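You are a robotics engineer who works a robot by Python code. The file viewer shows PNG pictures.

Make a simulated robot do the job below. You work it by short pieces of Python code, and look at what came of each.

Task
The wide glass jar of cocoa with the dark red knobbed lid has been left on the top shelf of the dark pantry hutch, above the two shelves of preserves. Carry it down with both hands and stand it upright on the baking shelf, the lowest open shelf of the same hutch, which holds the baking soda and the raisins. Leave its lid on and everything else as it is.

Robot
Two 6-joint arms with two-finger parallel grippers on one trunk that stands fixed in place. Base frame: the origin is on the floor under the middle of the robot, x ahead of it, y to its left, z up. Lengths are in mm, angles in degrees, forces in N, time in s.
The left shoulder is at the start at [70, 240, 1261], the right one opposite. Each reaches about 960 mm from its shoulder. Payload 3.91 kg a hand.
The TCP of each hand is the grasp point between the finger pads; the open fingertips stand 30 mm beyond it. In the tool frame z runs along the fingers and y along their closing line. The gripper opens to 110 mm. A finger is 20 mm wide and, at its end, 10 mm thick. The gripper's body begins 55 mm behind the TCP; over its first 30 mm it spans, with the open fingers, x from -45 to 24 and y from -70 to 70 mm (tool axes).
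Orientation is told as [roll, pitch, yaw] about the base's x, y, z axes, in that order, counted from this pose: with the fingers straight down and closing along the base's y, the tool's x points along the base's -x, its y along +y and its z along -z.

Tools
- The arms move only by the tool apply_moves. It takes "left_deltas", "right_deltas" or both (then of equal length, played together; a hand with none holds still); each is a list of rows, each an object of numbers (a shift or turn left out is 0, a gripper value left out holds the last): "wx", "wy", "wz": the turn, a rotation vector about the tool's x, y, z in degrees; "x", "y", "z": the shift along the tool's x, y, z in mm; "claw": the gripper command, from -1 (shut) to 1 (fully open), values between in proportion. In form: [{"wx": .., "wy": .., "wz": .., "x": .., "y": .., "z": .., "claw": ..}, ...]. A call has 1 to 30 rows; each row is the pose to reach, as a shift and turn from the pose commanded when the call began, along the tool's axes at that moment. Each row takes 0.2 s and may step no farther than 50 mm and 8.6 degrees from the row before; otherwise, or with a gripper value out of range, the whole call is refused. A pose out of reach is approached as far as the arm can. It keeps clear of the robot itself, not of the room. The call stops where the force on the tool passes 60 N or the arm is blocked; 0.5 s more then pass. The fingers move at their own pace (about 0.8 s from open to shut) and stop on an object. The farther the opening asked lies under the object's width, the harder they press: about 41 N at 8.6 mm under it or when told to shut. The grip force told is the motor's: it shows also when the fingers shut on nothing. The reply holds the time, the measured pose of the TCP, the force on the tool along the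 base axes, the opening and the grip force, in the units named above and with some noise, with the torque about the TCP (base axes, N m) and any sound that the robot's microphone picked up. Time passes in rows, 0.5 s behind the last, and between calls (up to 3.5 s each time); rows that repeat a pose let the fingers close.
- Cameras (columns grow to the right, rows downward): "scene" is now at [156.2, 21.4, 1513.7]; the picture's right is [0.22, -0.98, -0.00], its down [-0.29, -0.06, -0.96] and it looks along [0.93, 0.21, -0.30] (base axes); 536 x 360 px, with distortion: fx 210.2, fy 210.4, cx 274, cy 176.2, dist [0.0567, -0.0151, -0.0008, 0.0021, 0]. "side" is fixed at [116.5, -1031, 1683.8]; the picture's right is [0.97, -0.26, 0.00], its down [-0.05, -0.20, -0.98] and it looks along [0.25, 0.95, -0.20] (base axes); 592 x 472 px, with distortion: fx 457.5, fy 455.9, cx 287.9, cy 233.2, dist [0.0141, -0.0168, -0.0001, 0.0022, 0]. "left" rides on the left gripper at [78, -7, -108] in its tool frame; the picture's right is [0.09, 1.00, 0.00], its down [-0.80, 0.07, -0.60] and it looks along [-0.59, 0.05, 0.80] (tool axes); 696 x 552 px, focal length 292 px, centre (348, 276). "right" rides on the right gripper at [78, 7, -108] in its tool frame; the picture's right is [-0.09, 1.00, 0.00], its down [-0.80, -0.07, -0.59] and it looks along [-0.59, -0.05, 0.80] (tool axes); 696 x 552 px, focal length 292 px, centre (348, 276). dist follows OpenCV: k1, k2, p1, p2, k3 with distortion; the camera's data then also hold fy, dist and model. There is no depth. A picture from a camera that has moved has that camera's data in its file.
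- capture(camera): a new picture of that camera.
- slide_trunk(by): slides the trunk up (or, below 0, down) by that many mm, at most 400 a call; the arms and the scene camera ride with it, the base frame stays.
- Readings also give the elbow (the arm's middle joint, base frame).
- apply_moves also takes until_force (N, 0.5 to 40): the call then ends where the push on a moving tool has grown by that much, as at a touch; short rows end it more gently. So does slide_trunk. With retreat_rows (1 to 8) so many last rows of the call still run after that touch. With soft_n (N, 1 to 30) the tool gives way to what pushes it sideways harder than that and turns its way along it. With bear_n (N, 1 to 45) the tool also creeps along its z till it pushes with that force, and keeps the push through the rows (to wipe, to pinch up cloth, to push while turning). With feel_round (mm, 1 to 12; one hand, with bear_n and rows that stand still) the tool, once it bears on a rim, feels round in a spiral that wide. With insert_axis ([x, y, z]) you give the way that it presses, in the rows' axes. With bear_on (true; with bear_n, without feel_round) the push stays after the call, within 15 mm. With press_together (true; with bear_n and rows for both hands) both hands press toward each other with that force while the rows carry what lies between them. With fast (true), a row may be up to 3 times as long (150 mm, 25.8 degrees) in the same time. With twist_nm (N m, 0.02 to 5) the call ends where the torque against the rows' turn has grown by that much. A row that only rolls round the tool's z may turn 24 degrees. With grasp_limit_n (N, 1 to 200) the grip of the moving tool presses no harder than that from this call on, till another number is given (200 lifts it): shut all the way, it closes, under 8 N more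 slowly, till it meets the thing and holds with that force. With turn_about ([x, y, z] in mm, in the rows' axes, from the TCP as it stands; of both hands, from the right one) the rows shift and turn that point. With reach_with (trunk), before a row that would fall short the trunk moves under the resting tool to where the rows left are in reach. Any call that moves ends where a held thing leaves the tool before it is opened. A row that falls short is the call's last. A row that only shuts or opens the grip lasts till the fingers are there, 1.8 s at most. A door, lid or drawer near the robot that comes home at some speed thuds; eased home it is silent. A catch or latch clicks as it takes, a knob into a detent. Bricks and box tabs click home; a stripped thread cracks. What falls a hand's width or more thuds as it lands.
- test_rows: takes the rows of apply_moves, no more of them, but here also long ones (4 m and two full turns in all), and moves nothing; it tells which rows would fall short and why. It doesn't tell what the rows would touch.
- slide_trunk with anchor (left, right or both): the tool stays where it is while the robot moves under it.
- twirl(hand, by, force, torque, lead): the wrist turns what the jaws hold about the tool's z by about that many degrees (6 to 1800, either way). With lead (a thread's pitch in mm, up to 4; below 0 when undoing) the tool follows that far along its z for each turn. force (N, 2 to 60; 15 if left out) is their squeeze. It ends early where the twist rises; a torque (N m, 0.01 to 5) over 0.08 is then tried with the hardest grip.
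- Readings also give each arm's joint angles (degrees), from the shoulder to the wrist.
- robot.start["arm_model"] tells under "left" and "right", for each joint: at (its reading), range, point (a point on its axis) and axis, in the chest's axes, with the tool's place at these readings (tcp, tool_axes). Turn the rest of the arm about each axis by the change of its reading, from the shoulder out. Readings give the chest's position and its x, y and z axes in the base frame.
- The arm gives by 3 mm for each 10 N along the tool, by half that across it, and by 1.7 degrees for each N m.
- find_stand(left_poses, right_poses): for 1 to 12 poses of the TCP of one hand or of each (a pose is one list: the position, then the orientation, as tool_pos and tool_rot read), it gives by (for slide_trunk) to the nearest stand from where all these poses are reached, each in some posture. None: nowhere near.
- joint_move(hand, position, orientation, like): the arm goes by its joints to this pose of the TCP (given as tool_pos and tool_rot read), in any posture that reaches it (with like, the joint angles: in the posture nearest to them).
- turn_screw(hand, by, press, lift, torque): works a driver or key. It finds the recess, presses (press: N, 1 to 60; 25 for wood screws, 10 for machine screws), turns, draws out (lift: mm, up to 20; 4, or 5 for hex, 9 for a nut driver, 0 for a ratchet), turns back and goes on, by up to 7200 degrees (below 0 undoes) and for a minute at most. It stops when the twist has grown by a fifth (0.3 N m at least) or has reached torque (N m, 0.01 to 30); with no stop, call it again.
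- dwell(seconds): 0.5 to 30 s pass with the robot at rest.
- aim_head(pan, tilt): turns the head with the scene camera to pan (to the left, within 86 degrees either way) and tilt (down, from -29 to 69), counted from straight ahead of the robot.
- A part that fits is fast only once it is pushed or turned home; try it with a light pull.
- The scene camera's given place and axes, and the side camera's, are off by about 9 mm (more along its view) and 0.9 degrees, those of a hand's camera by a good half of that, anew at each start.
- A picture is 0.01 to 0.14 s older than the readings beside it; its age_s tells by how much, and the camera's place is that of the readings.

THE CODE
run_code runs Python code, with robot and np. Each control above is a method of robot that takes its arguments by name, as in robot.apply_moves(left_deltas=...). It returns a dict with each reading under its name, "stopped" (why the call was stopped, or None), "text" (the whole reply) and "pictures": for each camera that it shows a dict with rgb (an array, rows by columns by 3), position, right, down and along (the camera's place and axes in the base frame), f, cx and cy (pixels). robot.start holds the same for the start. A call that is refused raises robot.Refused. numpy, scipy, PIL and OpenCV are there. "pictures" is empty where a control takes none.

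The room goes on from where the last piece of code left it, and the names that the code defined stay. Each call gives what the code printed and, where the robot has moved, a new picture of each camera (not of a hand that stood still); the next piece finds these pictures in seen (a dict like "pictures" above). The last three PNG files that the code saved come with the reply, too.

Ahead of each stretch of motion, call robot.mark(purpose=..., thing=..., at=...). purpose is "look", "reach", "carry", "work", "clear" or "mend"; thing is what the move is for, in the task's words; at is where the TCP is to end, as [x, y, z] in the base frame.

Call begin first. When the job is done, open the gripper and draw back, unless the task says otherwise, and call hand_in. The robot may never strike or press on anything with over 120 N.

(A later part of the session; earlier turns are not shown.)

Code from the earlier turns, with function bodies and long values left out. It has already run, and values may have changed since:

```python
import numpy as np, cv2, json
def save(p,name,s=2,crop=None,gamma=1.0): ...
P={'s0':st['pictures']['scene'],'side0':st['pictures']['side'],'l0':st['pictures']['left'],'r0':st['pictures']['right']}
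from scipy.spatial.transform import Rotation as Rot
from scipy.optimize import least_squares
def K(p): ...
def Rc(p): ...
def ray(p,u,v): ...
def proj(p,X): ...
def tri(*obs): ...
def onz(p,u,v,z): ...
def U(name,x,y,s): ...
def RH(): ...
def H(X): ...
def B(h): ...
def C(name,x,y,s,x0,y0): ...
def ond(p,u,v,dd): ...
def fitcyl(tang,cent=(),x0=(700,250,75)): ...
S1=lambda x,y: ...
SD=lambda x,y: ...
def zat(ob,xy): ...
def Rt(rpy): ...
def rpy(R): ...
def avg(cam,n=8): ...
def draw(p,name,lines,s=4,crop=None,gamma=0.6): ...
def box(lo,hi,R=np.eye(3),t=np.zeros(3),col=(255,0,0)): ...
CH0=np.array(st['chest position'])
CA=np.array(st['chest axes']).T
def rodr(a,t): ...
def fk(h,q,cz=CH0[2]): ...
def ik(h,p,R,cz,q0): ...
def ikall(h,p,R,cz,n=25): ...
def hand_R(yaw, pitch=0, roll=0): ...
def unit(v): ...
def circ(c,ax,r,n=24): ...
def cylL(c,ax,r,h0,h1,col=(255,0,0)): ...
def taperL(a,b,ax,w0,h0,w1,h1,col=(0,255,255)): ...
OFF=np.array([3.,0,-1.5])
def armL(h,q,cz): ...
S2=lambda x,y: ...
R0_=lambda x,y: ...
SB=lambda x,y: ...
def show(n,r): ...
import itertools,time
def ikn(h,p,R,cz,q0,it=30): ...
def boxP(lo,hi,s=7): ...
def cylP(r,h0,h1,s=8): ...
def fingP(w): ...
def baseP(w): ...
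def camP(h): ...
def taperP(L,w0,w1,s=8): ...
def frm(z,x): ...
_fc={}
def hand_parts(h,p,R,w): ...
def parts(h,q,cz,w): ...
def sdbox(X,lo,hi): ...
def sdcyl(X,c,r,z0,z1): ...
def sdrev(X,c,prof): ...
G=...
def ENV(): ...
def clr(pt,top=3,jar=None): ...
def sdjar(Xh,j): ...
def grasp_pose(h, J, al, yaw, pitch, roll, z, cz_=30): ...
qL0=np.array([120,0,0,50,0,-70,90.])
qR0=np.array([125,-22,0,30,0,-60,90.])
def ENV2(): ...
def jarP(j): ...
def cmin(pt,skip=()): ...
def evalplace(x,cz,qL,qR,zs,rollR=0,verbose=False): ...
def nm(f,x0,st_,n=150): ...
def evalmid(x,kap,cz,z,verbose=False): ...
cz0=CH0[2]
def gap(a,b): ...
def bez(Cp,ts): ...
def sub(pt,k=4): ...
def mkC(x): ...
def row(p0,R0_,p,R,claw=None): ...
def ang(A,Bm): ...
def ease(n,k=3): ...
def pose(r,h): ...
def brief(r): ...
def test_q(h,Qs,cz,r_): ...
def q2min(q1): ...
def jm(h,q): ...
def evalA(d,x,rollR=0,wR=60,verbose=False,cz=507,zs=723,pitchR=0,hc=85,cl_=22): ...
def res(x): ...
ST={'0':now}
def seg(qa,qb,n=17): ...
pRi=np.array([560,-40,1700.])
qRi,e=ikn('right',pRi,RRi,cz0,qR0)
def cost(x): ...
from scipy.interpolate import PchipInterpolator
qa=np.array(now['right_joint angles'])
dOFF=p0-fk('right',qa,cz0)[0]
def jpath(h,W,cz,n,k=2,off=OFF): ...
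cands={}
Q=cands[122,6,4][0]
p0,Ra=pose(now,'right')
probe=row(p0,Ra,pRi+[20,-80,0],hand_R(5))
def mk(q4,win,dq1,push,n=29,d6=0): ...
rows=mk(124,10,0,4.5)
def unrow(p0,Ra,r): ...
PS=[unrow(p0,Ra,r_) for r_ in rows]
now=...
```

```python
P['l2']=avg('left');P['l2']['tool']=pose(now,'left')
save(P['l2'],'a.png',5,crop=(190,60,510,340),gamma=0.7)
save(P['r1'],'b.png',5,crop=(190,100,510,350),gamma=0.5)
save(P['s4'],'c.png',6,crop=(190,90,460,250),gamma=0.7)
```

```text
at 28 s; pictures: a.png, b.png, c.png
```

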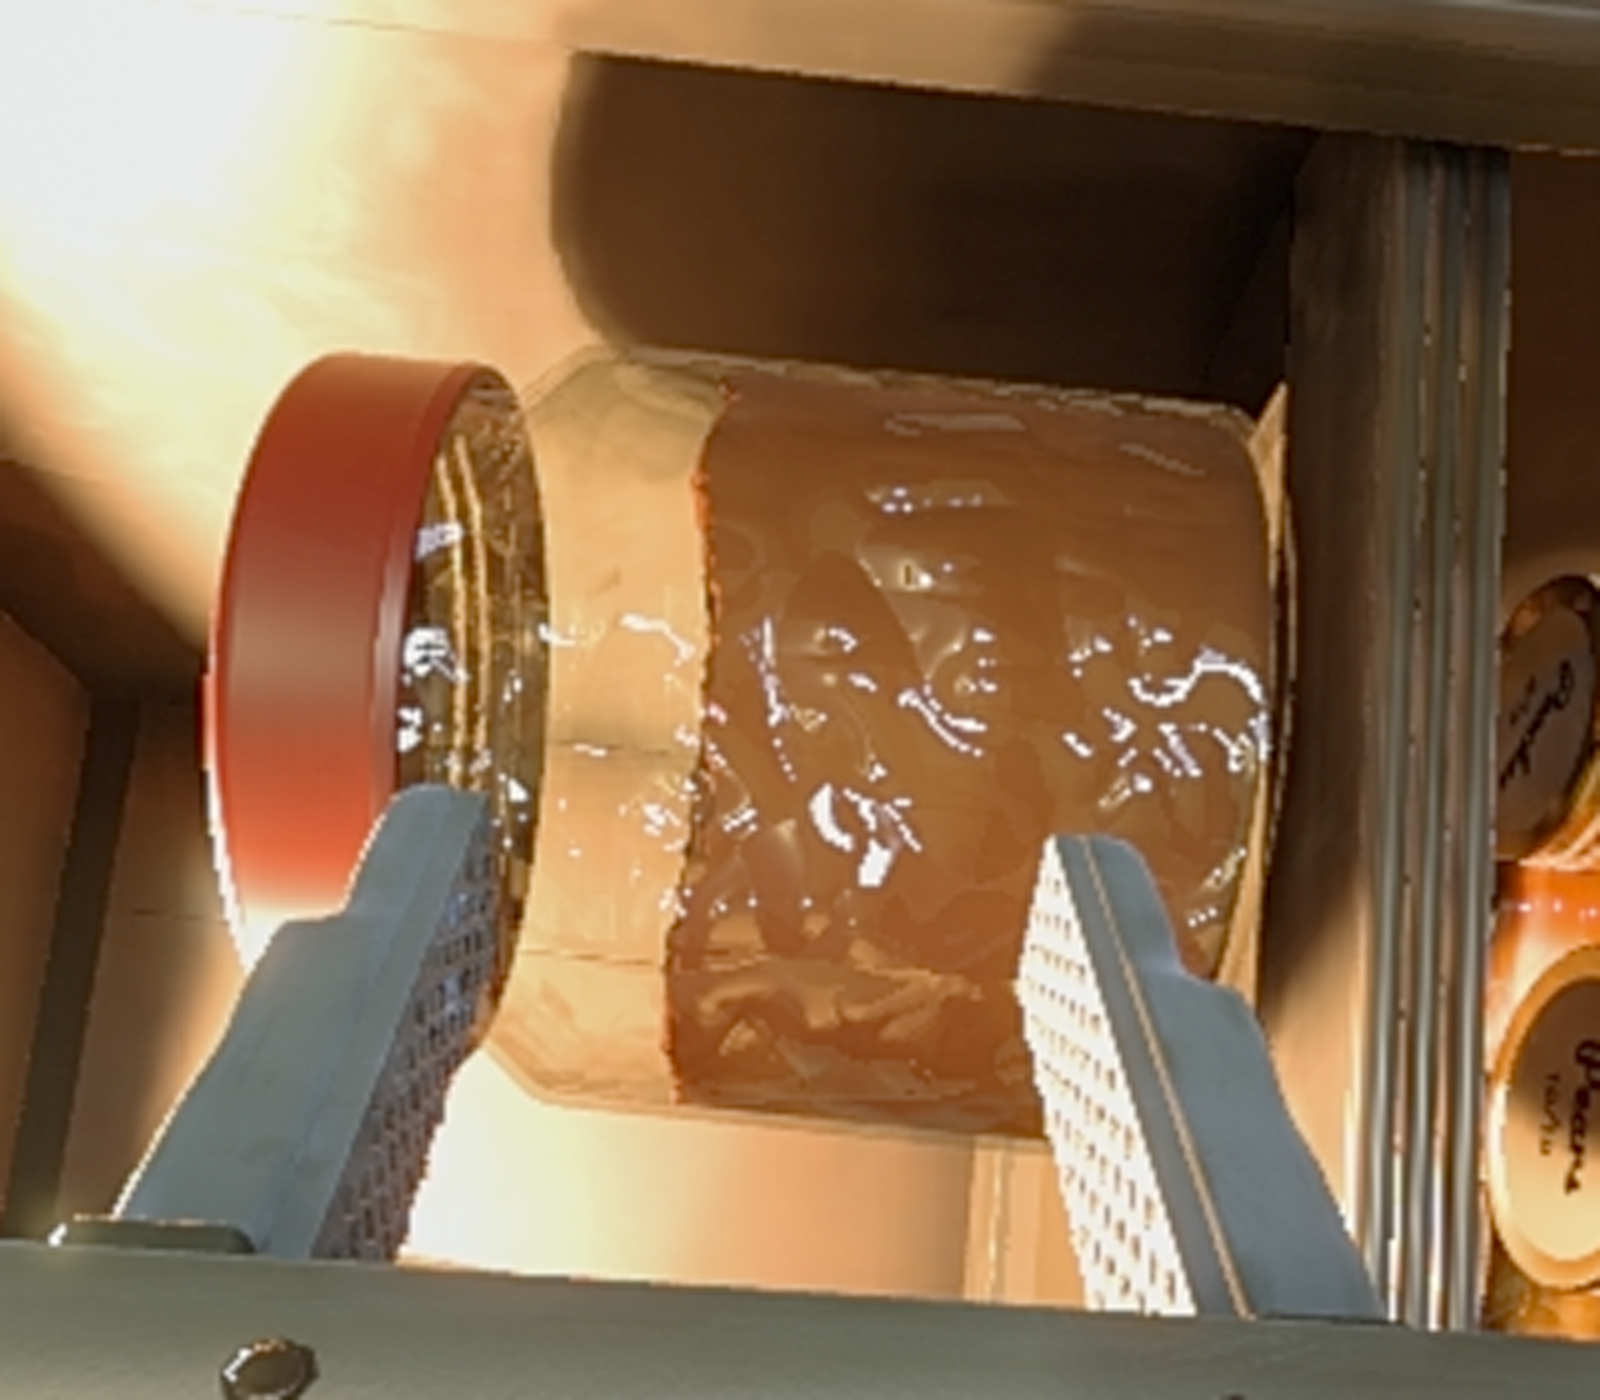

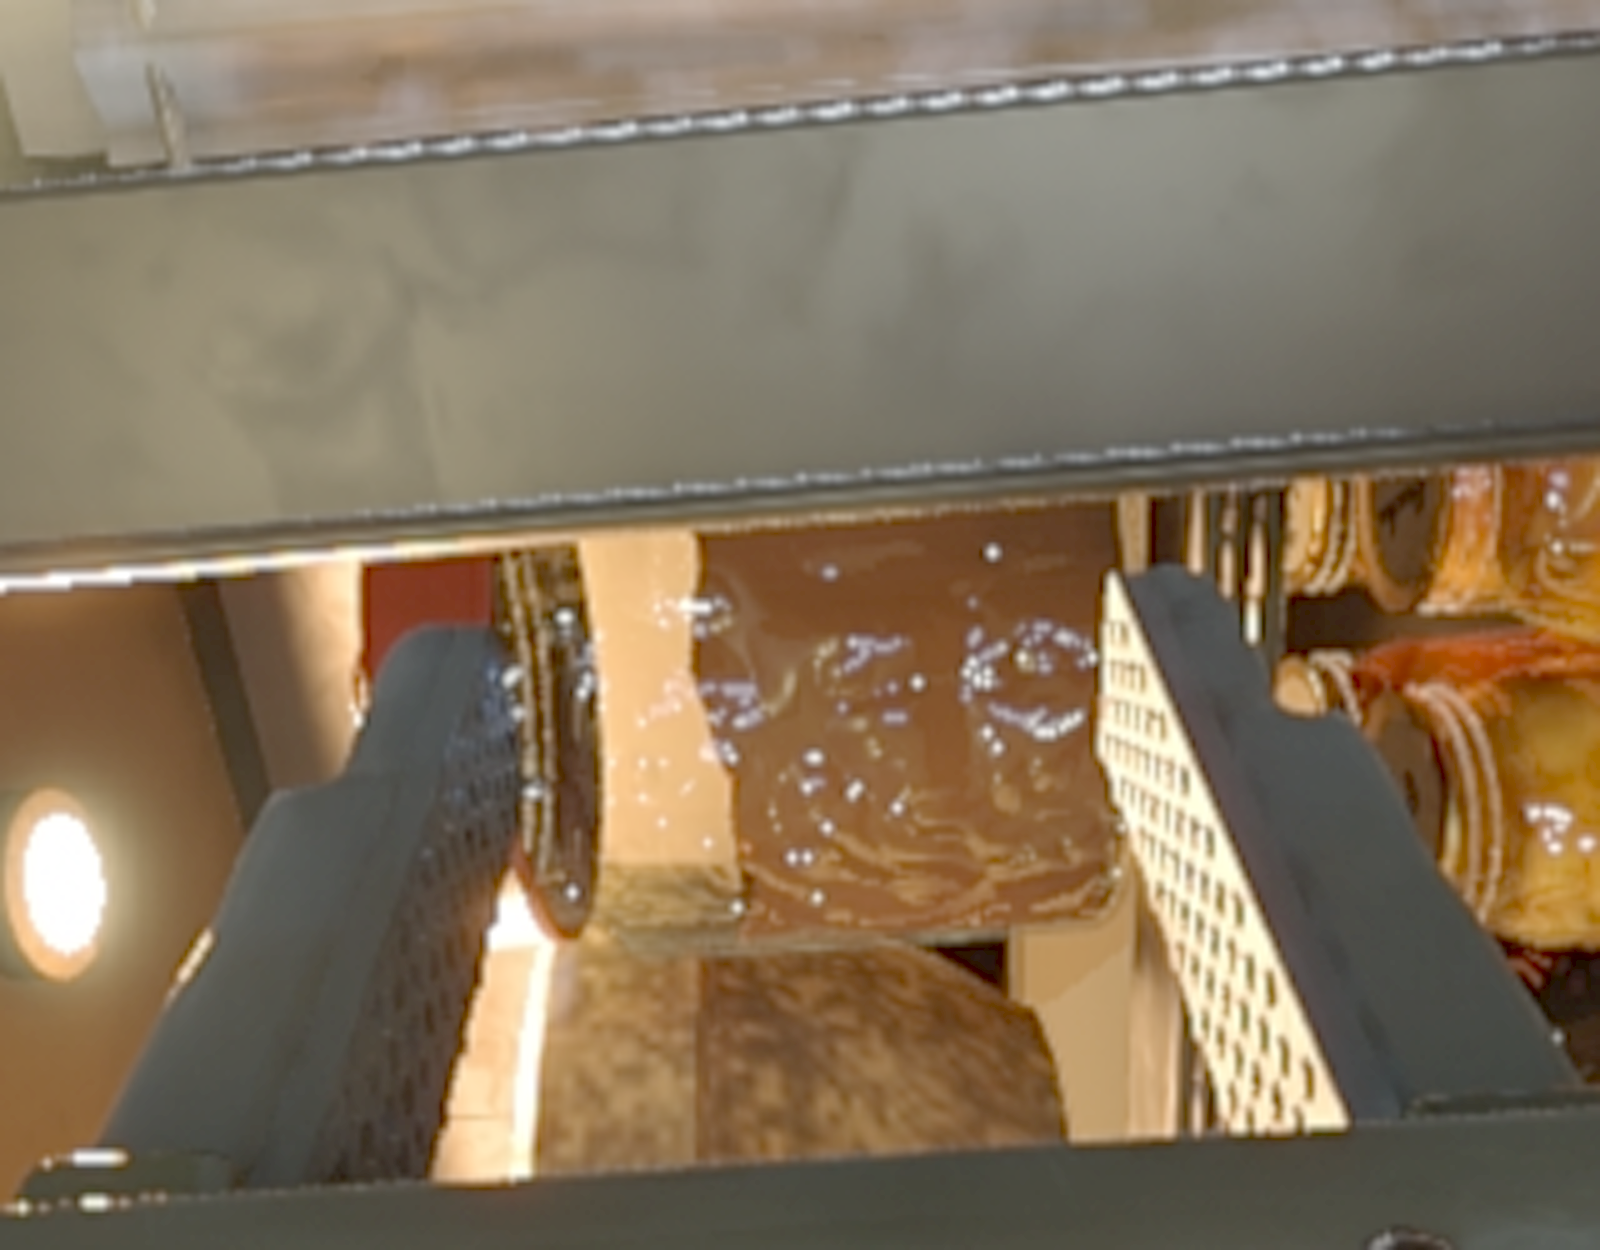

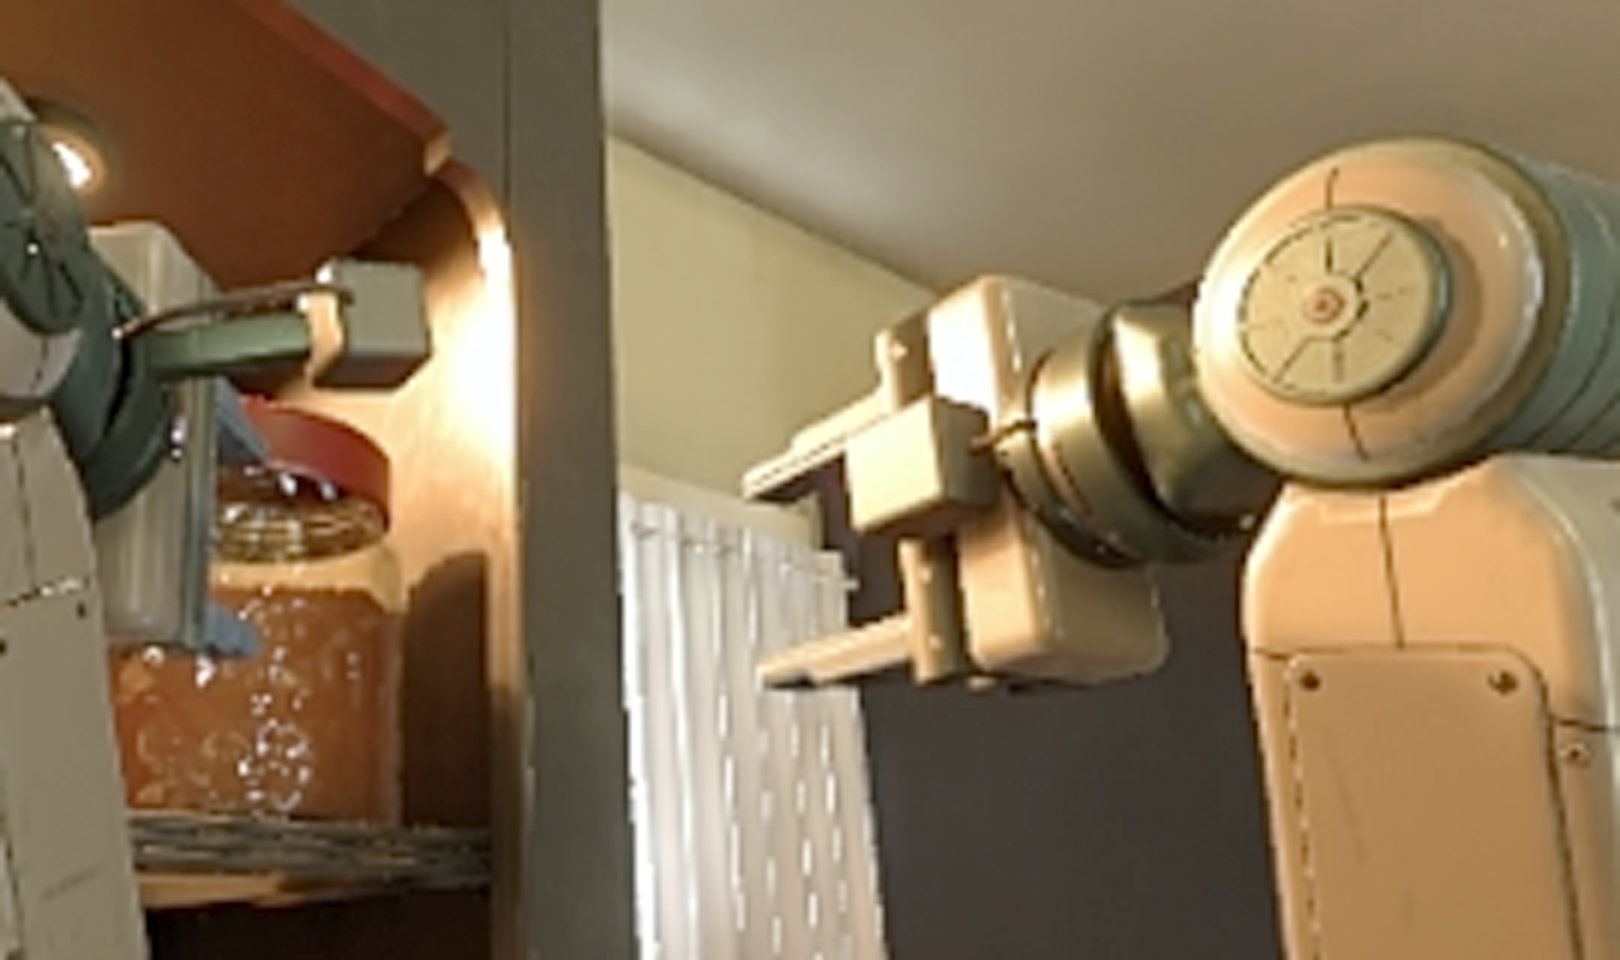

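```python
PRI={}  # name:(value,sigma)
def prior(**k):
    for n,(v,s_) in k.items(): PRI[n]=(np.atleast_1d(np.array(v,float)),np.atleast_1d(np.array(s_,float))*np.ones(np.size(v)))
prior(scene=([0]*6,[.6,.6,.6,6,6,9]),side=([0]*6,[.6,.6,.6,6,6,9]),left=([0]*6,[.4,.4,.4,4,4,6]),right=([0]*6,[.4,.4,.4,4,4,6]),
 th=(45.5,2),df=(524,20),ds=(547,20),dsh=(0,2),sR=(-410,20),sg=(-420,20),sO=(-490,20),zt=(1628,20),tk=(24,4),z3=(1374,20),z2=(1104,20),zb=(723,20),
 lightR=([749,-250,2006],30),lightL=([749,115,2006],30),jar=([659,-347],30),jr=(80,10),lr=(75,10),lz=(1785,20),lz2=(1816,20),
 bowl=([741,-56],30),br=(173,20),bz=(1760,20),br2=(173,20),bz2=(1815,20),fin=([10,0,30],[.7,.5,.7]),scr=([23,25,45,-64],[3,9,9,9]),rail=([22,57,-55,-72],[2,9,2,9]),led=([22,8,-88],9),wro=(38,5),
 k1=([486,-100,603],30),k2=([486,-42,603],30),bead=([524,-420,1890],30),honey=([665,-390],30),hr=(52,15),oats=([797,-203],30),orr=(59,10))
def camid(n): return 'side' if n.startswith('side') else dict(s='scene',l='left',r='right')[n[0]]
def corr(n,V):
    p=dict(P[n]);c=V[camid(n)];R=Rc(p);p['position']=p['position']+R@c[3:];R=R@Rot.from_rotvec(c[:3],degrees=True).as_matrix()
    p['right'],p['down'],p['along']=R.T;return p
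OBS=[]
def add(kind,name,sc,pts,fn,sig=0.7,tag=''):
    s_,x0,y0=sc if isinstance(sc,tuple) else (sc,0,0)
    for x,y in pts:
        u=x0+(x+.5)/s_-.5;v=y0+(y+.5)/s_-.5;d=Rc(P[name]).T@ray(P[name],u,v)[1]
        OBS.append((kind,name,d,fn,sig,tag))
def hb(V,x):
    t=np.radians(V['th'][0]);c,s_=np.cos(t),np.sin(t);x=[float(np.ravel(a)[0]) for a in x];return np.array([c*x[0]-s_*x[1],s_*x[0]+c*x[1],x[2]])
Z=np.array([0,0,1.])
def tp(k,h,x): p,R=pose(ST[k],h);return p+R@np.array(x,float)
def tipf(k,h,sx,sy): return lambda V:tp(k,h,[sx*V['fin'][0],sy*(ST[k][h+'_grip_width']/2+V['fin'][1]),V['fin'][2]])
def edgef(k,h,sx,sy): return lambda V:(tipf(k,h,sx,sy)(V),pose(ST[k],h)[1][:,2])
L2=(5,190,60);R1=(5,190,100);S4=(6,190,90);S1c=(10,255,105);SDc=(8,290,60)
for nme,sc,k,h,tips,edges in [('l2',L2,'2','left',{(1,1):(1048,838),(-1,1):(1017,975),(1,-1):(488,797)},{(1,1):(1196,1315),(-1,1):(1087,1308),(1,-1):(312,1255),(-1,-1):(398,1258)}),
  ('l0',2,'0','left',{(1,1):(889,462),(-1,1):(871,520),(1,-1):(479,429),(-1,-1):(489,490)},{(1,-1):(353,612),(-1,-1):(424,614),(-1,1):(922,648)}),
  ('r1',R1,'2','right',{(1,1):(1112,572),(-1,1):(1098,748),(1,-1):(495,630)},{(1,1):(1350,1125),(-1,1):(1232,1130),(-1,-1):(430,1182)}),
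  ('r0',2,'0','right',{(1,1):(928,423),(-1,1):(918,492),(1,-1):(478,458),(-1,-1):(500,522)},{(-1,-1):(426,676),(-1,1):(1012,643)}),
  ('s4',S4,'2','right',{(-1,-1):(745,495),(-1,1):(760,665)},{}),('s4',S4,'2','left',{(1,-1):(268,455),(1,1):(258,633)},{}),
  ('side1',(5,270,140),'0','right',{(1,1):(347,993),(-1,1):(421,991)},{}),('side2',2.5,'1','left',{(1,-1):(823,292),(1,1):(824,352)},{})]:
    for s_,uv in tips.items(): add('pt',nme,sc,[uv],tipf(k,h,*s_),0.9,'tip')
    for s_,uv in edges.items(): add('line',nme,sc,[uv],edgef(k,h,*s_),0.9,'fedge')
for nme,h,scr,rail,led in [('l0','left',[(319,660),(487,669),(879,692),(1033,701)],[(285,612),(188,726),(1146,778),(1070,658)],(752,872)),('r0','right',[(271,748),(461,737),(947,708),(1158,696)],[(243,693),(119,850),(1340,788),(1187,632)],(797,997))]:
    for uv,(sg,i) in zip(scr,[(-1,2),(-1,1),(1,1),(1,2)]): add('pt',nme,2,[uv],lambda V,h=h,sg=sg,i=i:tp('0',h,[V['scr'][0],sg*V['scr'][i],V['scr'][3]]),0.8,'screw')
    for uv,(sg,i) in zip(rail,[(-1,2),(-1,3),(1,3),(1,2)]): add('pt',nme,2,[uv],lambda V,h=h,sg=sg,i=i:tp('0',h,[V['rail'][0],sg*V['rail'][1],V['rail'][i]]),1.5,'rail')
    add('pt',nme,2,[led],lambda V,h=h:tp('0',h,V['led']),0.8,'led')
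vin=lambda V:(hb(V,[V['ds'],V['sR'],0]),Z);vg=lambda V:(hb(V,[V['df'],V['sg'],0]),Z);vo=lambda V:(hb(V,[V['df'],V['sO'],0]),Z)
for n,sc,pts in [('l2',L2,[(580,55),(1000,98),(1590,153)]),('s1',3,[(1111,600),(1150,940)]),('s0',3,[(878,200),(871,510),(866,765)]),('s4',S4,[(492,850)])]: add('line',n,sc,pts,vin,.7,'stile in')
for n,sc,pts in [('l1',2,[(700,88),(1200,142)]),('r1',R1,[(400,510),(1300,435)]),('s4',S4,[(505,100),(530,780)]),('side0',2.5,[(975,20)]),('s0',3,[(903,150)]),('s1',3,[(1079,80)])]: add('line',n,sc,pts,vg,1,'groove')
for n,sc,pts in [('r1',R1,[(200,166),(1500,42)]),('l1',2,[(1100,3),(1390,33)]),('s4',S4,[(602,30),(635,900)]),('s1',3,[(1148,130),(1243,1000)]),('s0',3,[(968,50),(921,960)]),('s2',3,[(1400,10),(1080,565)]),('side3',2.5,[(1045,30),(1003,700)])]: add('line',n,sc,pts,vo,1.2,'stile out')
beadf=lambda sg:(lambda V:(hb(V,[V['df']+4,V['sR']-4,0]),4.,sg))
add('cyl','r1',R1,[(300,552),(900,513),(1500,461)],beadf(1),1,'bead');add('cyl','side0',SDc,[(770,260),(750,740)],beadf(1),1,'bead')
def hl(z,dz=0): return lambda V:(hb(V,[V['ds']+V['dsh'],0,V[z]-dz*V['tk']]),hb(V,[0,1,0]))
for n,sc,pts in [('l2',L2,[(1508,200),(1483,1250)]),('s0',3,[(878,215)]),('r1',R1,[(1283,560)])]: add('line',n,sc,pts,hl('zt',1),1,'top lower')
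for n,sc,pts in [('s1',3,[(1108,575),(10,549)]),('s0',3,[(878,173),(10,38)]),('s4',S4,[(490,828),(135,815)]),('s4',3,[(5,642)]),('l2',L2,[(1392,200),(1362,1200)]),('r1',R1,[(1190,520)])]: add('line',n,sc,pts,hl('zt'),1,'top upper')
for n,sc,pts in [('s1',3,[(1150,940)]),('s0',3,[(870,502),(5,668)]),('r1',2,[(1385,385),(1252,690)]),('side3',2.5,[(472,574)])]: add('line',n,sc,pts,hl('z3'),1.2,'sh3')
for n,sc,pts in [('s0',3,[(865,757)]),('s2',3,[(1120,345),(297,440)]),('side0',(6,180,300),[(1165,255)])]: add('line',n,sc,pts,hl('z2'),1.2,'sh2')
gl=lambda V:(hb(V,[V['ds'],0,V['zb']]),hb(V,[0,1,0]))
for n,sc,pts in [('l0',2,[(490,405),(900,0)]),('r0',(8,546,140),[(192,505),(865,2)]),('s3',(7,130,105),[(1470,594),(760,705)])]: add('line',n,sc,pts,gl,1,'bake groove')
for n,sc,uv in [('l1',2,(260,562)),('r1',2,(403,552)),('s1',3,(832,265)),('side0',2.5,(897,81)),('rV',1,(337,258))]: add('pt',n,sc,[uv],lambda V:hb(V,V['lightR']),.8,'lightR')
for n,sc,uv in [('s1',3,(472,203)),('side0',2.5,(646,112)),('s4',3,(97,172))]: add('pt',n,sc,[uv],lambda V:hb(V,V['lightL']),.8,'lightL')
for n,sc,uv in [('r0',2,(1289,180)),('side0',2.5,(686,1172))]: add('pt',n,sc,[uv],lambda V:hb(V,V['k1']),1.2,'k1')
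for n,sc,uv in [('r0',2,(1337,139)),('side0',2.5,(650,1158))]: add('pt',n,sc,[uv],lambda V:hb(V,V['k2']),1.2,'k2')
for n,sc,uv in [('l1',2,(216,41)),('r1',2,(293,426))]: add('pt',n,sc,[uv],lambda V:hb(V,[V['df'],V['sg'],V['bead'][2]]),1.5,'beadtop')
jf=lambda sg,r='jr':(lambda V:(hb(V,[*V['jar'],0]),V[r][0],sg))
for n,sc,pts,sg in [('l2',L2,[(750,356),(1200,402)],-1),('l2',L2,[(600,1106),(1000,1146)],1),('r1',R1,[(700,957),(980,943)],1),('s1',S1c,[(355,500),(360,820)],1),('s1',S1c,[(935,520),(962,840)],-1),('side0',SDc,[(456,500),(452,750)],1),('s0',3,[(623,128)],1),('s0',3,[(828,160)],-1),('s4',S4,[(404,700)],-1)]: add('cyl',n,sc,pts,jf(sg),.7,'jar')
for n,sc,pts,sg in [('l2',L2,[(400,358)],-1),('s1',S1c,[(368,340)],1),('s1',S1c,[(887,300)],-1),('side0',SDc,[(478,310)],1),('s4',S4,[(390,490)],-1)]: add('cyl',n,sc,pts,jf(sg,'lr'),.7,'lid')
add('cyl','side0',SDc,[(695,205)],jf(0),.7,'knob')
lc=lambda V:(hb(V,[*V['jar'],V['lz']]),V['lr'][0])
for n,sc,pts in [('l2',L2,[(550,650),(397,720),(440,430)]),('r1',R1,[(602,760),(570,938)]),('s1',S1c,[(660,272),(560,457)]),('side0',SDc,[(600,342)])]: add('circ',n,sc,pts,lc,.8,'lidcirc')
bc=lambda V:(hb(V,[*V['bowl'],V['bz']]),V['br'][0]);bc2=lambda V:(hb(V,[*V['bowl'],V['bz2']]),V['br2'][0])
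for n,sc,pts in [('s1',3,[(440,420),(600,383),(760,408),(820,455)]),('side0',2.5,[(622,290),(750,287)]),('side0',SDc,[(300,440)]),('s4',3,[(60,405),(300,432)]),('r1',R1,[(697,1050)])]: add('circ',n,sc,pts,bc,1,'bowlband')
for n,sc,pts in [('s1',3,[(442,352),(570,304),(740,328),(822,392)]),('side0',2.5,[(620,247),(740,234)]),('s4',3,[(100,312),(300,337)]),('r1',R1,[(530,1050)])]: add('circ',n,sc,pts,bc2,1,'bowltop')
bf=lambda sg:(lambda V:(hb(V,[*V['bowl'],0]),(V['br'][0]+V['br2'][0])/2,sg))
add('cyl','r1',R1,[(640,864)],bf(-1),.8,'bowl');add('cyl','side0',SDc,[(505,390)],bf(-1),.8,'bowl')
hf=lambda sg,a='honey',b='hr':(lambda V:(hb(V,[*V[a],0]),V[b][0],sg))
S3=(7,130,105)
add('cyl','s3',S3,[(1294,405)],hf(1),1,'honey');add('cyl','s3',S3,[(1477,445)],hf(-1),1,'honey');add('cyl','side0',(6,180,300),[(1088,750)],hf(1),1,'honey');add('cyl','r0',(8,546,140),[(560,560)],hf(1),1,'honey')
add('cyl','s3',S3,[(958,320)],hf(1,'oats','orr'),1,'oats');add('cyl','s3',S3,[(1142,300)],hf(-1,'oats','orr'),1,'oats');add('cyl','side2',2.5,[(812,980)],hf(1,'oats','orr'),1,'oats');add('cyl','side2',2.5,[(891,980)],hf(-1,'oats','orr'),1,'oats');add('cyl','l0',2,[(1170,545)],hf(1,'oats','orr'),1.5,'oats')
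TT=np.linspace(0,2*np.pi,181);CC=np.c_[np.cos(TT),np.sin(TT),0*TT]
def unpack(x):
    V={};i=0
    for n,(v,s_) in PRI.items(): V[n]=x[i:i+len(v)];i+=len(v)
    return V
_rc={}
def resid(x,tags=False):
    V=unpack(x);cams={};r=[];tg=[]
    for kind,n,d,fn,sig,tag in OBS:
        if n not in cams:
            if n not in _rc: _rc[n]=Rc(P[n])
            c=V[camid(n)];cams[n]=(P[n]['position']+_rc[n]@c[3:],_rc[n]@Rot.from_rotvec(c[:3],degrees=True).as_matrix())
        o,R=cams[n];f=P[n]['f'];w=R@d;g=fn(V)
        if kind=='pt': c=R.T@(g-o);e=list(f*(c[:2]/c[2]-d[:2]/d[2]))
        elif kind=='line': nn=np.cross(g[0]-o,g[1]);e=[f*(nn@w)/np.linalg.norm(nn)]
        elif kind=='cyl':
            v=(g[0]-o)[:2];a=np.arctan2(v[0]*w[1]-v[1]*w[0],v@w[:2]);e=[f*(a-g[2]*np.arcsin(g[1]/np.hypot(*v)))*np.hypot(*w[:2])]
        else:
            X=g[0]+g[1]*CC-o;X/=np.linalg.norm(X,axis=1)[:,None];A=X[:-1];D=X[1:]-A;t=np.clip(((w-A)*D).sum(1)/(D*D).sum(1),0,1);Ev=w-A-t[:,None]*D;k=(Ev*Ev).sum(1).argmin()
            e=[f*np.linalg.norm(Ev[k])*np.sign(np.cross(D[k],Ev[k])@w)]
        r+=[a/sig for a in e];tg+=[(n,tag,round(a,1)) for a in e]
    if tags: return tg
    return np.r_[r,(x-X0)/SG]
def solve(x=None):
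    global X0,SG,V
    X0=np.concatenate([v for v,s_ in PRI.values()]);SG=np.concatenate([s_ for v,s_ in PRI.values()])
    xi=X0.copy()
    if x is not None: xi[:len(x)]=x
    s=least_squares(resid,xi,x_scale=SG,loss='soft_l1',f_scale=1.5,max_nfev=25);V=unpack(s.x);sd=unpack(np.sqrt(np.diag(np.linalg.inv(s.jac.T@s.jac))))
    for n in V: print(n,np.round(V[n],2).tolist(),'+-',np.round(sd[n],1).tolist())
    tg=resid(s.x,True);print('rms',np.sqrt(np.mean([t[2]**2 for t in tg])),[(a,b,float(c)) for a,b,c in tg if abs(c)>1.8]);return s.x
_pc={}
_pose=pose
def pose(r,h):
    k=(h,*r[h+'_tool_pos'],*r[h+'_tool_rot'])
    if k not in _pc: _pc[k]=_pose(r,h)
    return _pc[k]
t0=time.time();XB=solve();print(time.time()-t0)
```

```text
scene [-0.44, 0.53, 0.47, -6.0, 1.85, -14.84] +- [0.2, 0.2, 0.1, 2.4, 2.0, 1.7]
side [0.03, -0.23, -0.11, 4.66, 0.96, -2.99] +- [0.1, 0.1, 0.1, 2.3, 2.7, 3.9]
left [-0.07, -0.23, 0.1, 3.0, 2.83, -8.5] +- [0.2, 0.1, 0.1, 0.2, 0.6, 1.1]
right [-0.36, 0.33, 0.05, -2.75, -0.56, 5.87] +- [0.1, 0.1, 0.1, 0.2, 0.5, 0.9]
th [45.21] +- [0.2]
df [528.2] +- [1.8]
ds [549.02] +- [1.2]
dsh [1.77] +- [1.7]
sR [-415.89] +- [2.2]
sg [-423.5] +- [2.0]
sO [-483.7] +- [2.2]
zt [1625.22] +- [0.8]
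tk [18.67] +- [0.9]
z3 [1365.85] +- [2.1]
z2 [1099.93] +- [3.4]
zb [723.18] +- [4.5]
lightR [746.6, -248.77, 2004.85] +- [3.5, 2.8, 2.3]
lightL [748.73, 122.19, 2005.32] +- [6.5, 4.0, 3.8]
jar [658.16, -343.05] +- [2.0, 2.4]
jr [81.85] +- [0.6]
lr [74.46] +- [0.8]
lz [1783.89] +- [0.7]
lz2 [1816.0] +- [20.0]
bowl [739.83, -50.31] +- [3.4, 3.1]
br [172.82] +- [2.0]
bz [1757.67] +- [1.4]
br2 [175.85] +- [1.9]
bz2 [1816.51] +- [1.8]
fin [9.71, 0.97, 29.8] +- [0.2, 0.3, 0.6]
scr [23.22, 25.34, 46.16, -64.93] +- [1.2, 0.6, 1.1, 1.1]
rail [22.4, 55.54, -55.89, -75.01] +- [1.1, 1.2, 1.2, 1.0]
led [23.7, 6.68, -88.83] +- [1.5, 0.2, 0.9]
wro [38.0] +- [5.0]
k1 [498.29, -92.91, 592.71] +- [13.8, 9.5, 17.0]
k2 [497.77, -33.73, 591.37] +- [13.8, 10.5, 17.2]
bead [524.0, -420.0, 1902.6] +- [30.0, 30.0, 1.4]
honey [661.7, -393.03] +- [7.5, 4.3]
hr [56.79] +- [3.5]
oats [785.85, -201.52] +- [8.5, 3.5]
orr [60.02] +- [1.9]
rms 0.855612745774458 [('l2', 'tip', -2.0), ('l2', 'tip', -2.5), ('l2', 'fedge', -2.0), ('r1', 'tip', 3.0), ('r1', 'fedge', 3.4), ('l0', 'rail', -3.7), ('s4', 'groove', -2.5), ('side0', 'groove', -2.5), ('s1', 'stile out', -3.9), ('s0', 'top lower', -3.2)]
8.590153932571411
at 28 s; pictures: none, as the robot has not moved
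```

```python
TH=V['th'][0]
def prof_pt(n,sc,xy,c):
    s_,x0,y0=sc if isinstance(sc,tuple) else (sc,0,0)
    o,d=ray(corr(n,V),x0+(xy[0]+.5)/s_-.5,y0+(xy[1]+.5)/s_-.5);c=B([*c,0])[:2];t=(c-o[:2])@d[:2]/(d[:2]@d[:2]);X=o+t*d
    return round(np.linalg.norm(X[:2]-c)),round(X[2])
print('bowl side',[prof_pt('side0',SDc,xy,V['bowl']) for xy in [(325,765),(370,690),(405,615),(435,540),(462,480)]],[prof_pt('side0',2.5,xy,V['bowl']) for xy in [(678,388),(652,345),(632,300)]])
print('bowl r1',[prof_pt('r1',R1,xy,V['bowl']) for xy in [(920,948),(980,980),(1030,1008)]])
print('jar',[prof_pt('l2',L2,xy,V['jar']) for xy in [(530,390),(590,347),(640,345),(1230,406),(1255,425),(330,353),(475,364),(545,1098),(490,1050)]],prof_pt('side0',SDc,(695,186),V['jar']))
G.update(df=V['df'][0],ds=V['ds'][0],sR=V['sR'][0],sW=-463,zt=V['zt'][0],z3=1368,z2=1102,zb=723,bowl=V['bowl'].copy(),jar=V['jar'].copy(),jr=V['jr'][0],honey=V['honey'].copy(),honeyr=57)
BODY=np.r_[boxP([-24,-60,-106],[24,60,-55]),cylP(35,-160,-106)];MOTOR=boxP([-45,-20,-100],[-24,20,-60]);_fc.clear()
def handL(h,p,R,w):
    y=-7 if h=='left' else 7
    return box([-24,-60,-106],[24,60,-55],R,p)+box([-45,-20,-100],[-24,20,-60],R,p,(255,255,0))+box([-10,w/2,-55],[10,w/2+10,30],R,p,(0,255,0))+box([-10,-w/2-10,-55],[10,-w/2,30],R,p,(0,255,0))+box([66,y-16,-136],[102,y+16,-100],R,p,(0,255,255))
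draw(corr('s4',V),'a.png',handL('right',*pose(now,'right'),59)+handL('left',*pose(now,'left'),59),6,(190,90,460,250),0.7)
draw(corr('side2',V),'b.png',handL('left',*pose(ST['1'],'left'),59)+handL('right',*pose(ST['1'],'right'),110),5,(220,90,440,390),0.7)
```

```text
bowl side [(104, 1631), (122, 1662), (136, 1693), (148, 1724), (158, 1748)] [(98, 1632), (133, 1689), (159, 1748)]
bowl r1 [(130, 1675), (115, 1649), (101, 1629)]
jar [(71, 1776), (80, 1763), (81, 1753), (81, 1633), (78, 1627), (74, 1817), (75, 1787), (81, 1762), (72, 1776)] (0, 1842)
at 28 s; pictures: a.png, b.png
```

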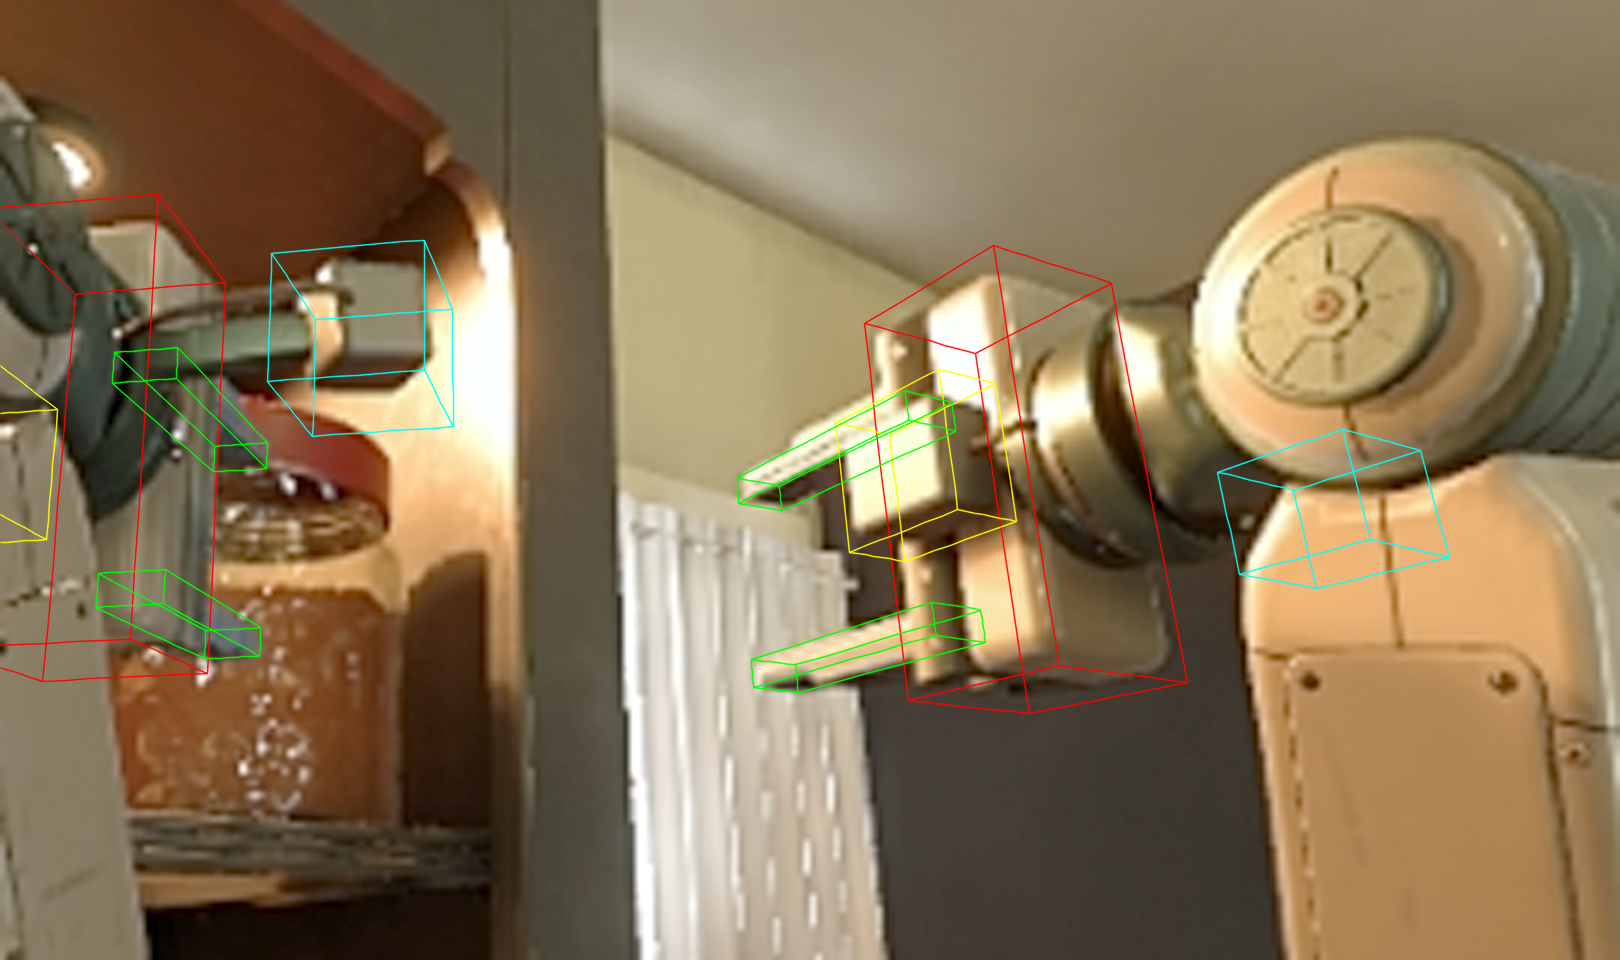

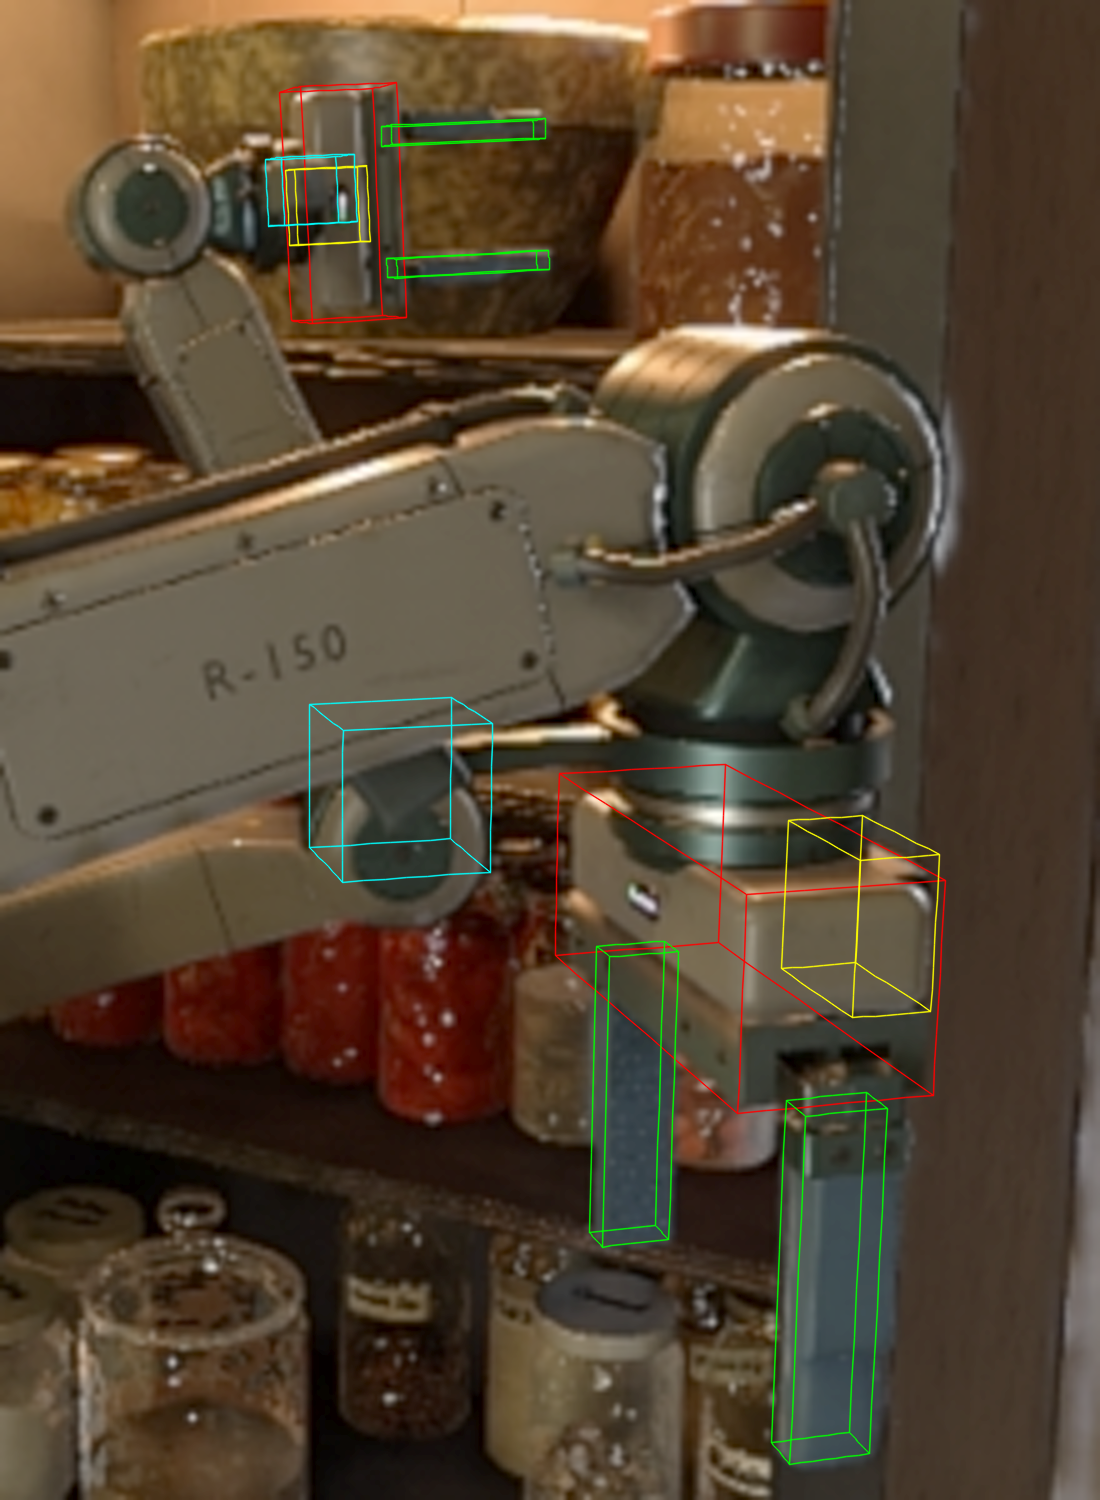

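```python
def sync(r):
    global CH0,CA
    CH0=np.array(r['chest position']);CA=np.array(r['chest axes']).T
    for h in('left','right'):
        o=fk(h,np.array(r[h+'_joint angles']),CH0[2]);print(h,'model off',np.array(r[h+'_tool_pos'])-o[0],np.array(r[h+'_elbow'])-o[2][3])
sync(now);OFF=np.array([0.5,0,-1.])
G['bprof']=[(104,1625),(173,1757),(176,1816)];E=ENV2()
def sdjar(Xh,j):
    r=G['jr'];z=j[2];return sdrev(Xh,j[:2],[(r,z),(r,z+138),(75,z+158),(75,z+192),(16,z+197),(16,z+217)])
Jh=np.array([*G['jar'],G['zt']]);Jb=B(Jh);zc=G['zt']+73
for cz in (1115,1130,1150):
  print('trunk',cz)
  for yaw in (12,15,18,21):
    p,R=grasp_pose('left',Jb,yaw,yaw,0,0,zc,25);q,e=ikn('left',p,R,cz,qL0);print(' L',yaw,q,round(e,1),clr(parts('left',q,cz,60),4))
  for al,yaw in ((18,28),(10,28),(5,27),(5,30),(0,27),(0,30)):
    p,R=grasp_pose('right',Jb,al,yaw,0,0,zc);q,e=ikn('right',p,R,cz,qR0);print(' R',al,yaw,q,round(e,1),clr(parts('right',q,cz,60),3))
```

```text
left model off [ 3.7 -0.6  0. ] [-1.1 -0.4  1.5]
right model off [ 4.3  0.3 -1.3] [-1.7 -1.3 -1. ]
trunk 1115
 L 12 [121.4   2.6   0.   51.1  -9.9 -82.3  89.9] 0.0 [(-8.7, 'fore', 'top'), (0.1, 'motor', 'bowl'), (0.7, 'body', 'bowl'), (5.7, 'fore', 'sh3')]
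 L 15 [121.2   1.5   0.   51.7 -13.8 -82.9  90.9] 0.0 [(-0.3, 'fore', 'top'), (4.2, 'motor', 'bowl'), (5.2, 'body', 'bowl'), (11.0, 'fore', 'sh3')]
 L 18 [121.2   0.4   0.   52.1 -17.7 -83.5  91.8] 0.0 [(8.5, 'fore', 'top'), (8.7, 'motor', 'bowl'), (9.7, 'body', 'bowl'), (13.0, 'body', 'top')]
 L 21 [121.1  -0.6   0.   52.3 -21.7 -83.9  92.7] 0.0 [(13.0, 'body', 'top'), (13.8, 'motor', 'bowl'), (14.7, 'body', 'bowl'), (17.8, 'fore', 'top')]
 R 18 28 [132.2 -19.6   0.   18.   12.4 -55.4 -81.2] 32.4 [(-9.5, 'fing', 'stileR'), (4.8, 'body', 'stileR'), (11.1, 'fing', 'top')]
 R 10 28 [141.3 -19.6   0.    1.   17.8 -47.5 -84.9] 27.1 [(-7.5, 'fing', 'stileR'), (8.3, 'body', 'stileR'), (17.1, 'fing', 'top')]
 R 5 27 [141.8 -20.    0.    1.   16.7 -48.1 -84. ] 22.0 [(-2.7, 'fing', 'stileR'), (12.2, 'body', 'stileR'), (19.5, 'fing', 'top')]
 R 5 30 [134.  -19.4   0.   16.   16.6 -55.4 -84.3] 19.5 [(-6.0, 'fing', 'stileR'), (12.6, 'body', 'stileR'), (18.4, 'fing', 'top')]
 R 0 27 [134.8 -20.3   0.   16.   12.8 -56.3 -81.6] 14.6 [(0.8, 'fing', 'stileR'), (18.0, 'body', 'stileR'), (20.8, 'fing', 'top')]
 R 0 30 [134.3 -19.5   0.   16.4  16.8 -56.  -84.4] 14.4 [(-1.5, 'fing', 'stileR'), (15.9, 'body', 'stileR'), (20.7, 'fing', 'top')]
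trunk 1130
 L 12 [118.6   2.7   0.   55.7  -9.7 -84.   89.7] 0.0 [(-9.1, 'fore', 'top'), (-1.9, 'fore', 'sh3'), (0.1, 'motor', 'bowl'), (0.7, 'body', 'bowl')]
 L 15 [118.5   1.6   0.   56.3 -13.7 -84.6  90.5] 0.0 [(-2.1, 'fore', 'top'), (3.7, 'fore', 'sh3'), (4.2, 'motor', 'bowl'), (5.2, 'body', 'bowl')]
 L 18 [118.4   0.5   0.   56.6 -17.7 -85.1  91.3] 0.0 [(7.1, 'fore', 'top'), (8.7, 'motor', 'bowl'), (9.6, 'fore', 'sh3'), (9.7, 'body', 'bowl')]
 L 21 [118.4  -0.7   0.   56.8 -21.7 -85.5  92. ] 0.0 [(13.0, 'body', 'top'), (13.8, 'motor', 'bowl'), (14.7, 'body', 'bowl'), (15.7, 'fore', 'sh3')]
 R 18 28 [139.9 -20.    0.    1.   17.7 -46.3 -85.4] 23.3 [(-7.2, 'fing', 'stileR'), (-3.4, 'body', 'stileR'), (18.6, 'body', 'top')]
 R 10 28 [132.8 -20.3   0.   16.5  13.9 -55.  -83.1] 11.7 [(-3.0, 'fing', 'stileR'), (2.1, 'body', 'stileR'), (22.0, 'fing', 'top')]
 R 5 27 [134.7 -20.7   0.   13.9  13.4 -54.3 -82.6] 57.3 [(3.1, 'fing', 'stileR'), (8.4, 'body', 'stileR'), (25.6, 'fing', 'top')]
 R 5 30 [136.8 -19.9   0.    9.1  19.3 -51.6 -86.9] 78.6 [(2.3, 'fing', 'stileR'), (5.7, 'body', 'stileR'), (26.3, 'fing', 'top')]
 R 0 27 [139.7 -20.8   0.    4.8  16.6 -49.9 -84.7] 0.7 [(9.5, 'fing', 'stileR'), (14.5, 'body', 'stileR'), (28.5, 'body', 'top')]
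 R 0 30 [139.4 -20.    0.    4.7  21.2 -49.7 -88.3] 0.9 [(7.1, 'fing', 'stileR'), (10.5, 'body', 'stileR'), (28.6, 'fing', 'top')]
trunk 1150
 L 12 [115.1   2.8   0.   61.1  -9.5 -86.   89.4] 0.0 [(-9.7, 'fore', 'top'), (-4.2, 'elbow', 'sh3'), (-2.0, 'fore', 'sh3'), (0.1, 'motor', 'bowl')]
 L 15 [115.    1.6   0.   61.7 -13.5 -86.5  90. ] 0.0 [(-4.1, 'fore', 'top'), (-1.6, 'fore', 'sh3'), (1.3, 'elbow', 'sh3'), (4.2, 'motor', 'bowl')]
 L 18 [114.9   0.5   0.   62.  -17.6 -86.9  90.7] 0.0 [(1.5, 'fore', 'sh3'), (5.3, 'fore', 'top'), (7.1, 'elbow', 'sh3'), (8.7, 'motor', 'bowl')]
 L 21 [114.9  -0.7   0.   62.2 -21.7 -87.3  91.3] 0.0 [(8.0, 'fore', 'sh3'), (12.8, 'elbow', 'sh3'), (13.0, 'body', 'top'), (13.8, 'motor', 'bowl')]
 R 18 28 [138.9 -20.7   0.    1.   18.7 -45.5 -87.1] 4.2 [(-2.8, 'body', 'stileR'), (0.1, 'fing', 'stileR'), (14.7, 'body', 'top')]
 R 10 28 [130.5 -21.    0.   19.2  13.8 -55.7 -84.1] 0.0 [(3.2, 'fing', 'stileR'), (3.8, 'body', 'stileR'), (19.9, 'body', 'top')]
 R 5 27 [128.5 -21.5   0.   24.1  11.2 -58.8 -82.4] 0.0 [(6.9, 'fing', 'stileR'), (9.4, 'body', 'stileR'), (23.9, 'body', 'top')]
 R 5 30 [128.2 -20.7   0.   24.1  15.5 -58.3 -85.2] 0.0 [(3.9, 'fing', 'stileR'), (5.6, 'body', 'stileR'), (25.6, 'body', 'top')]
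 R 0 27 [127.1 -21.8   0.   27.9  10.4 -61.1 -81.9] 0.0 [(9.7, 'fing', 'stileR'), (14.4, 'body', 'stileR'), (28.5, 'body', 'top')]
 R 0 30 [126.8 -20.9   0.   27.9  14.5 -60.7 -84.5] 0.0 [(7.3, 'fing', 'stileR'), (10.6, 'body', 'stileR'), (29.0, 'fing', 'top')]
at 28 s; pictures: none, as the robot has not moved
```

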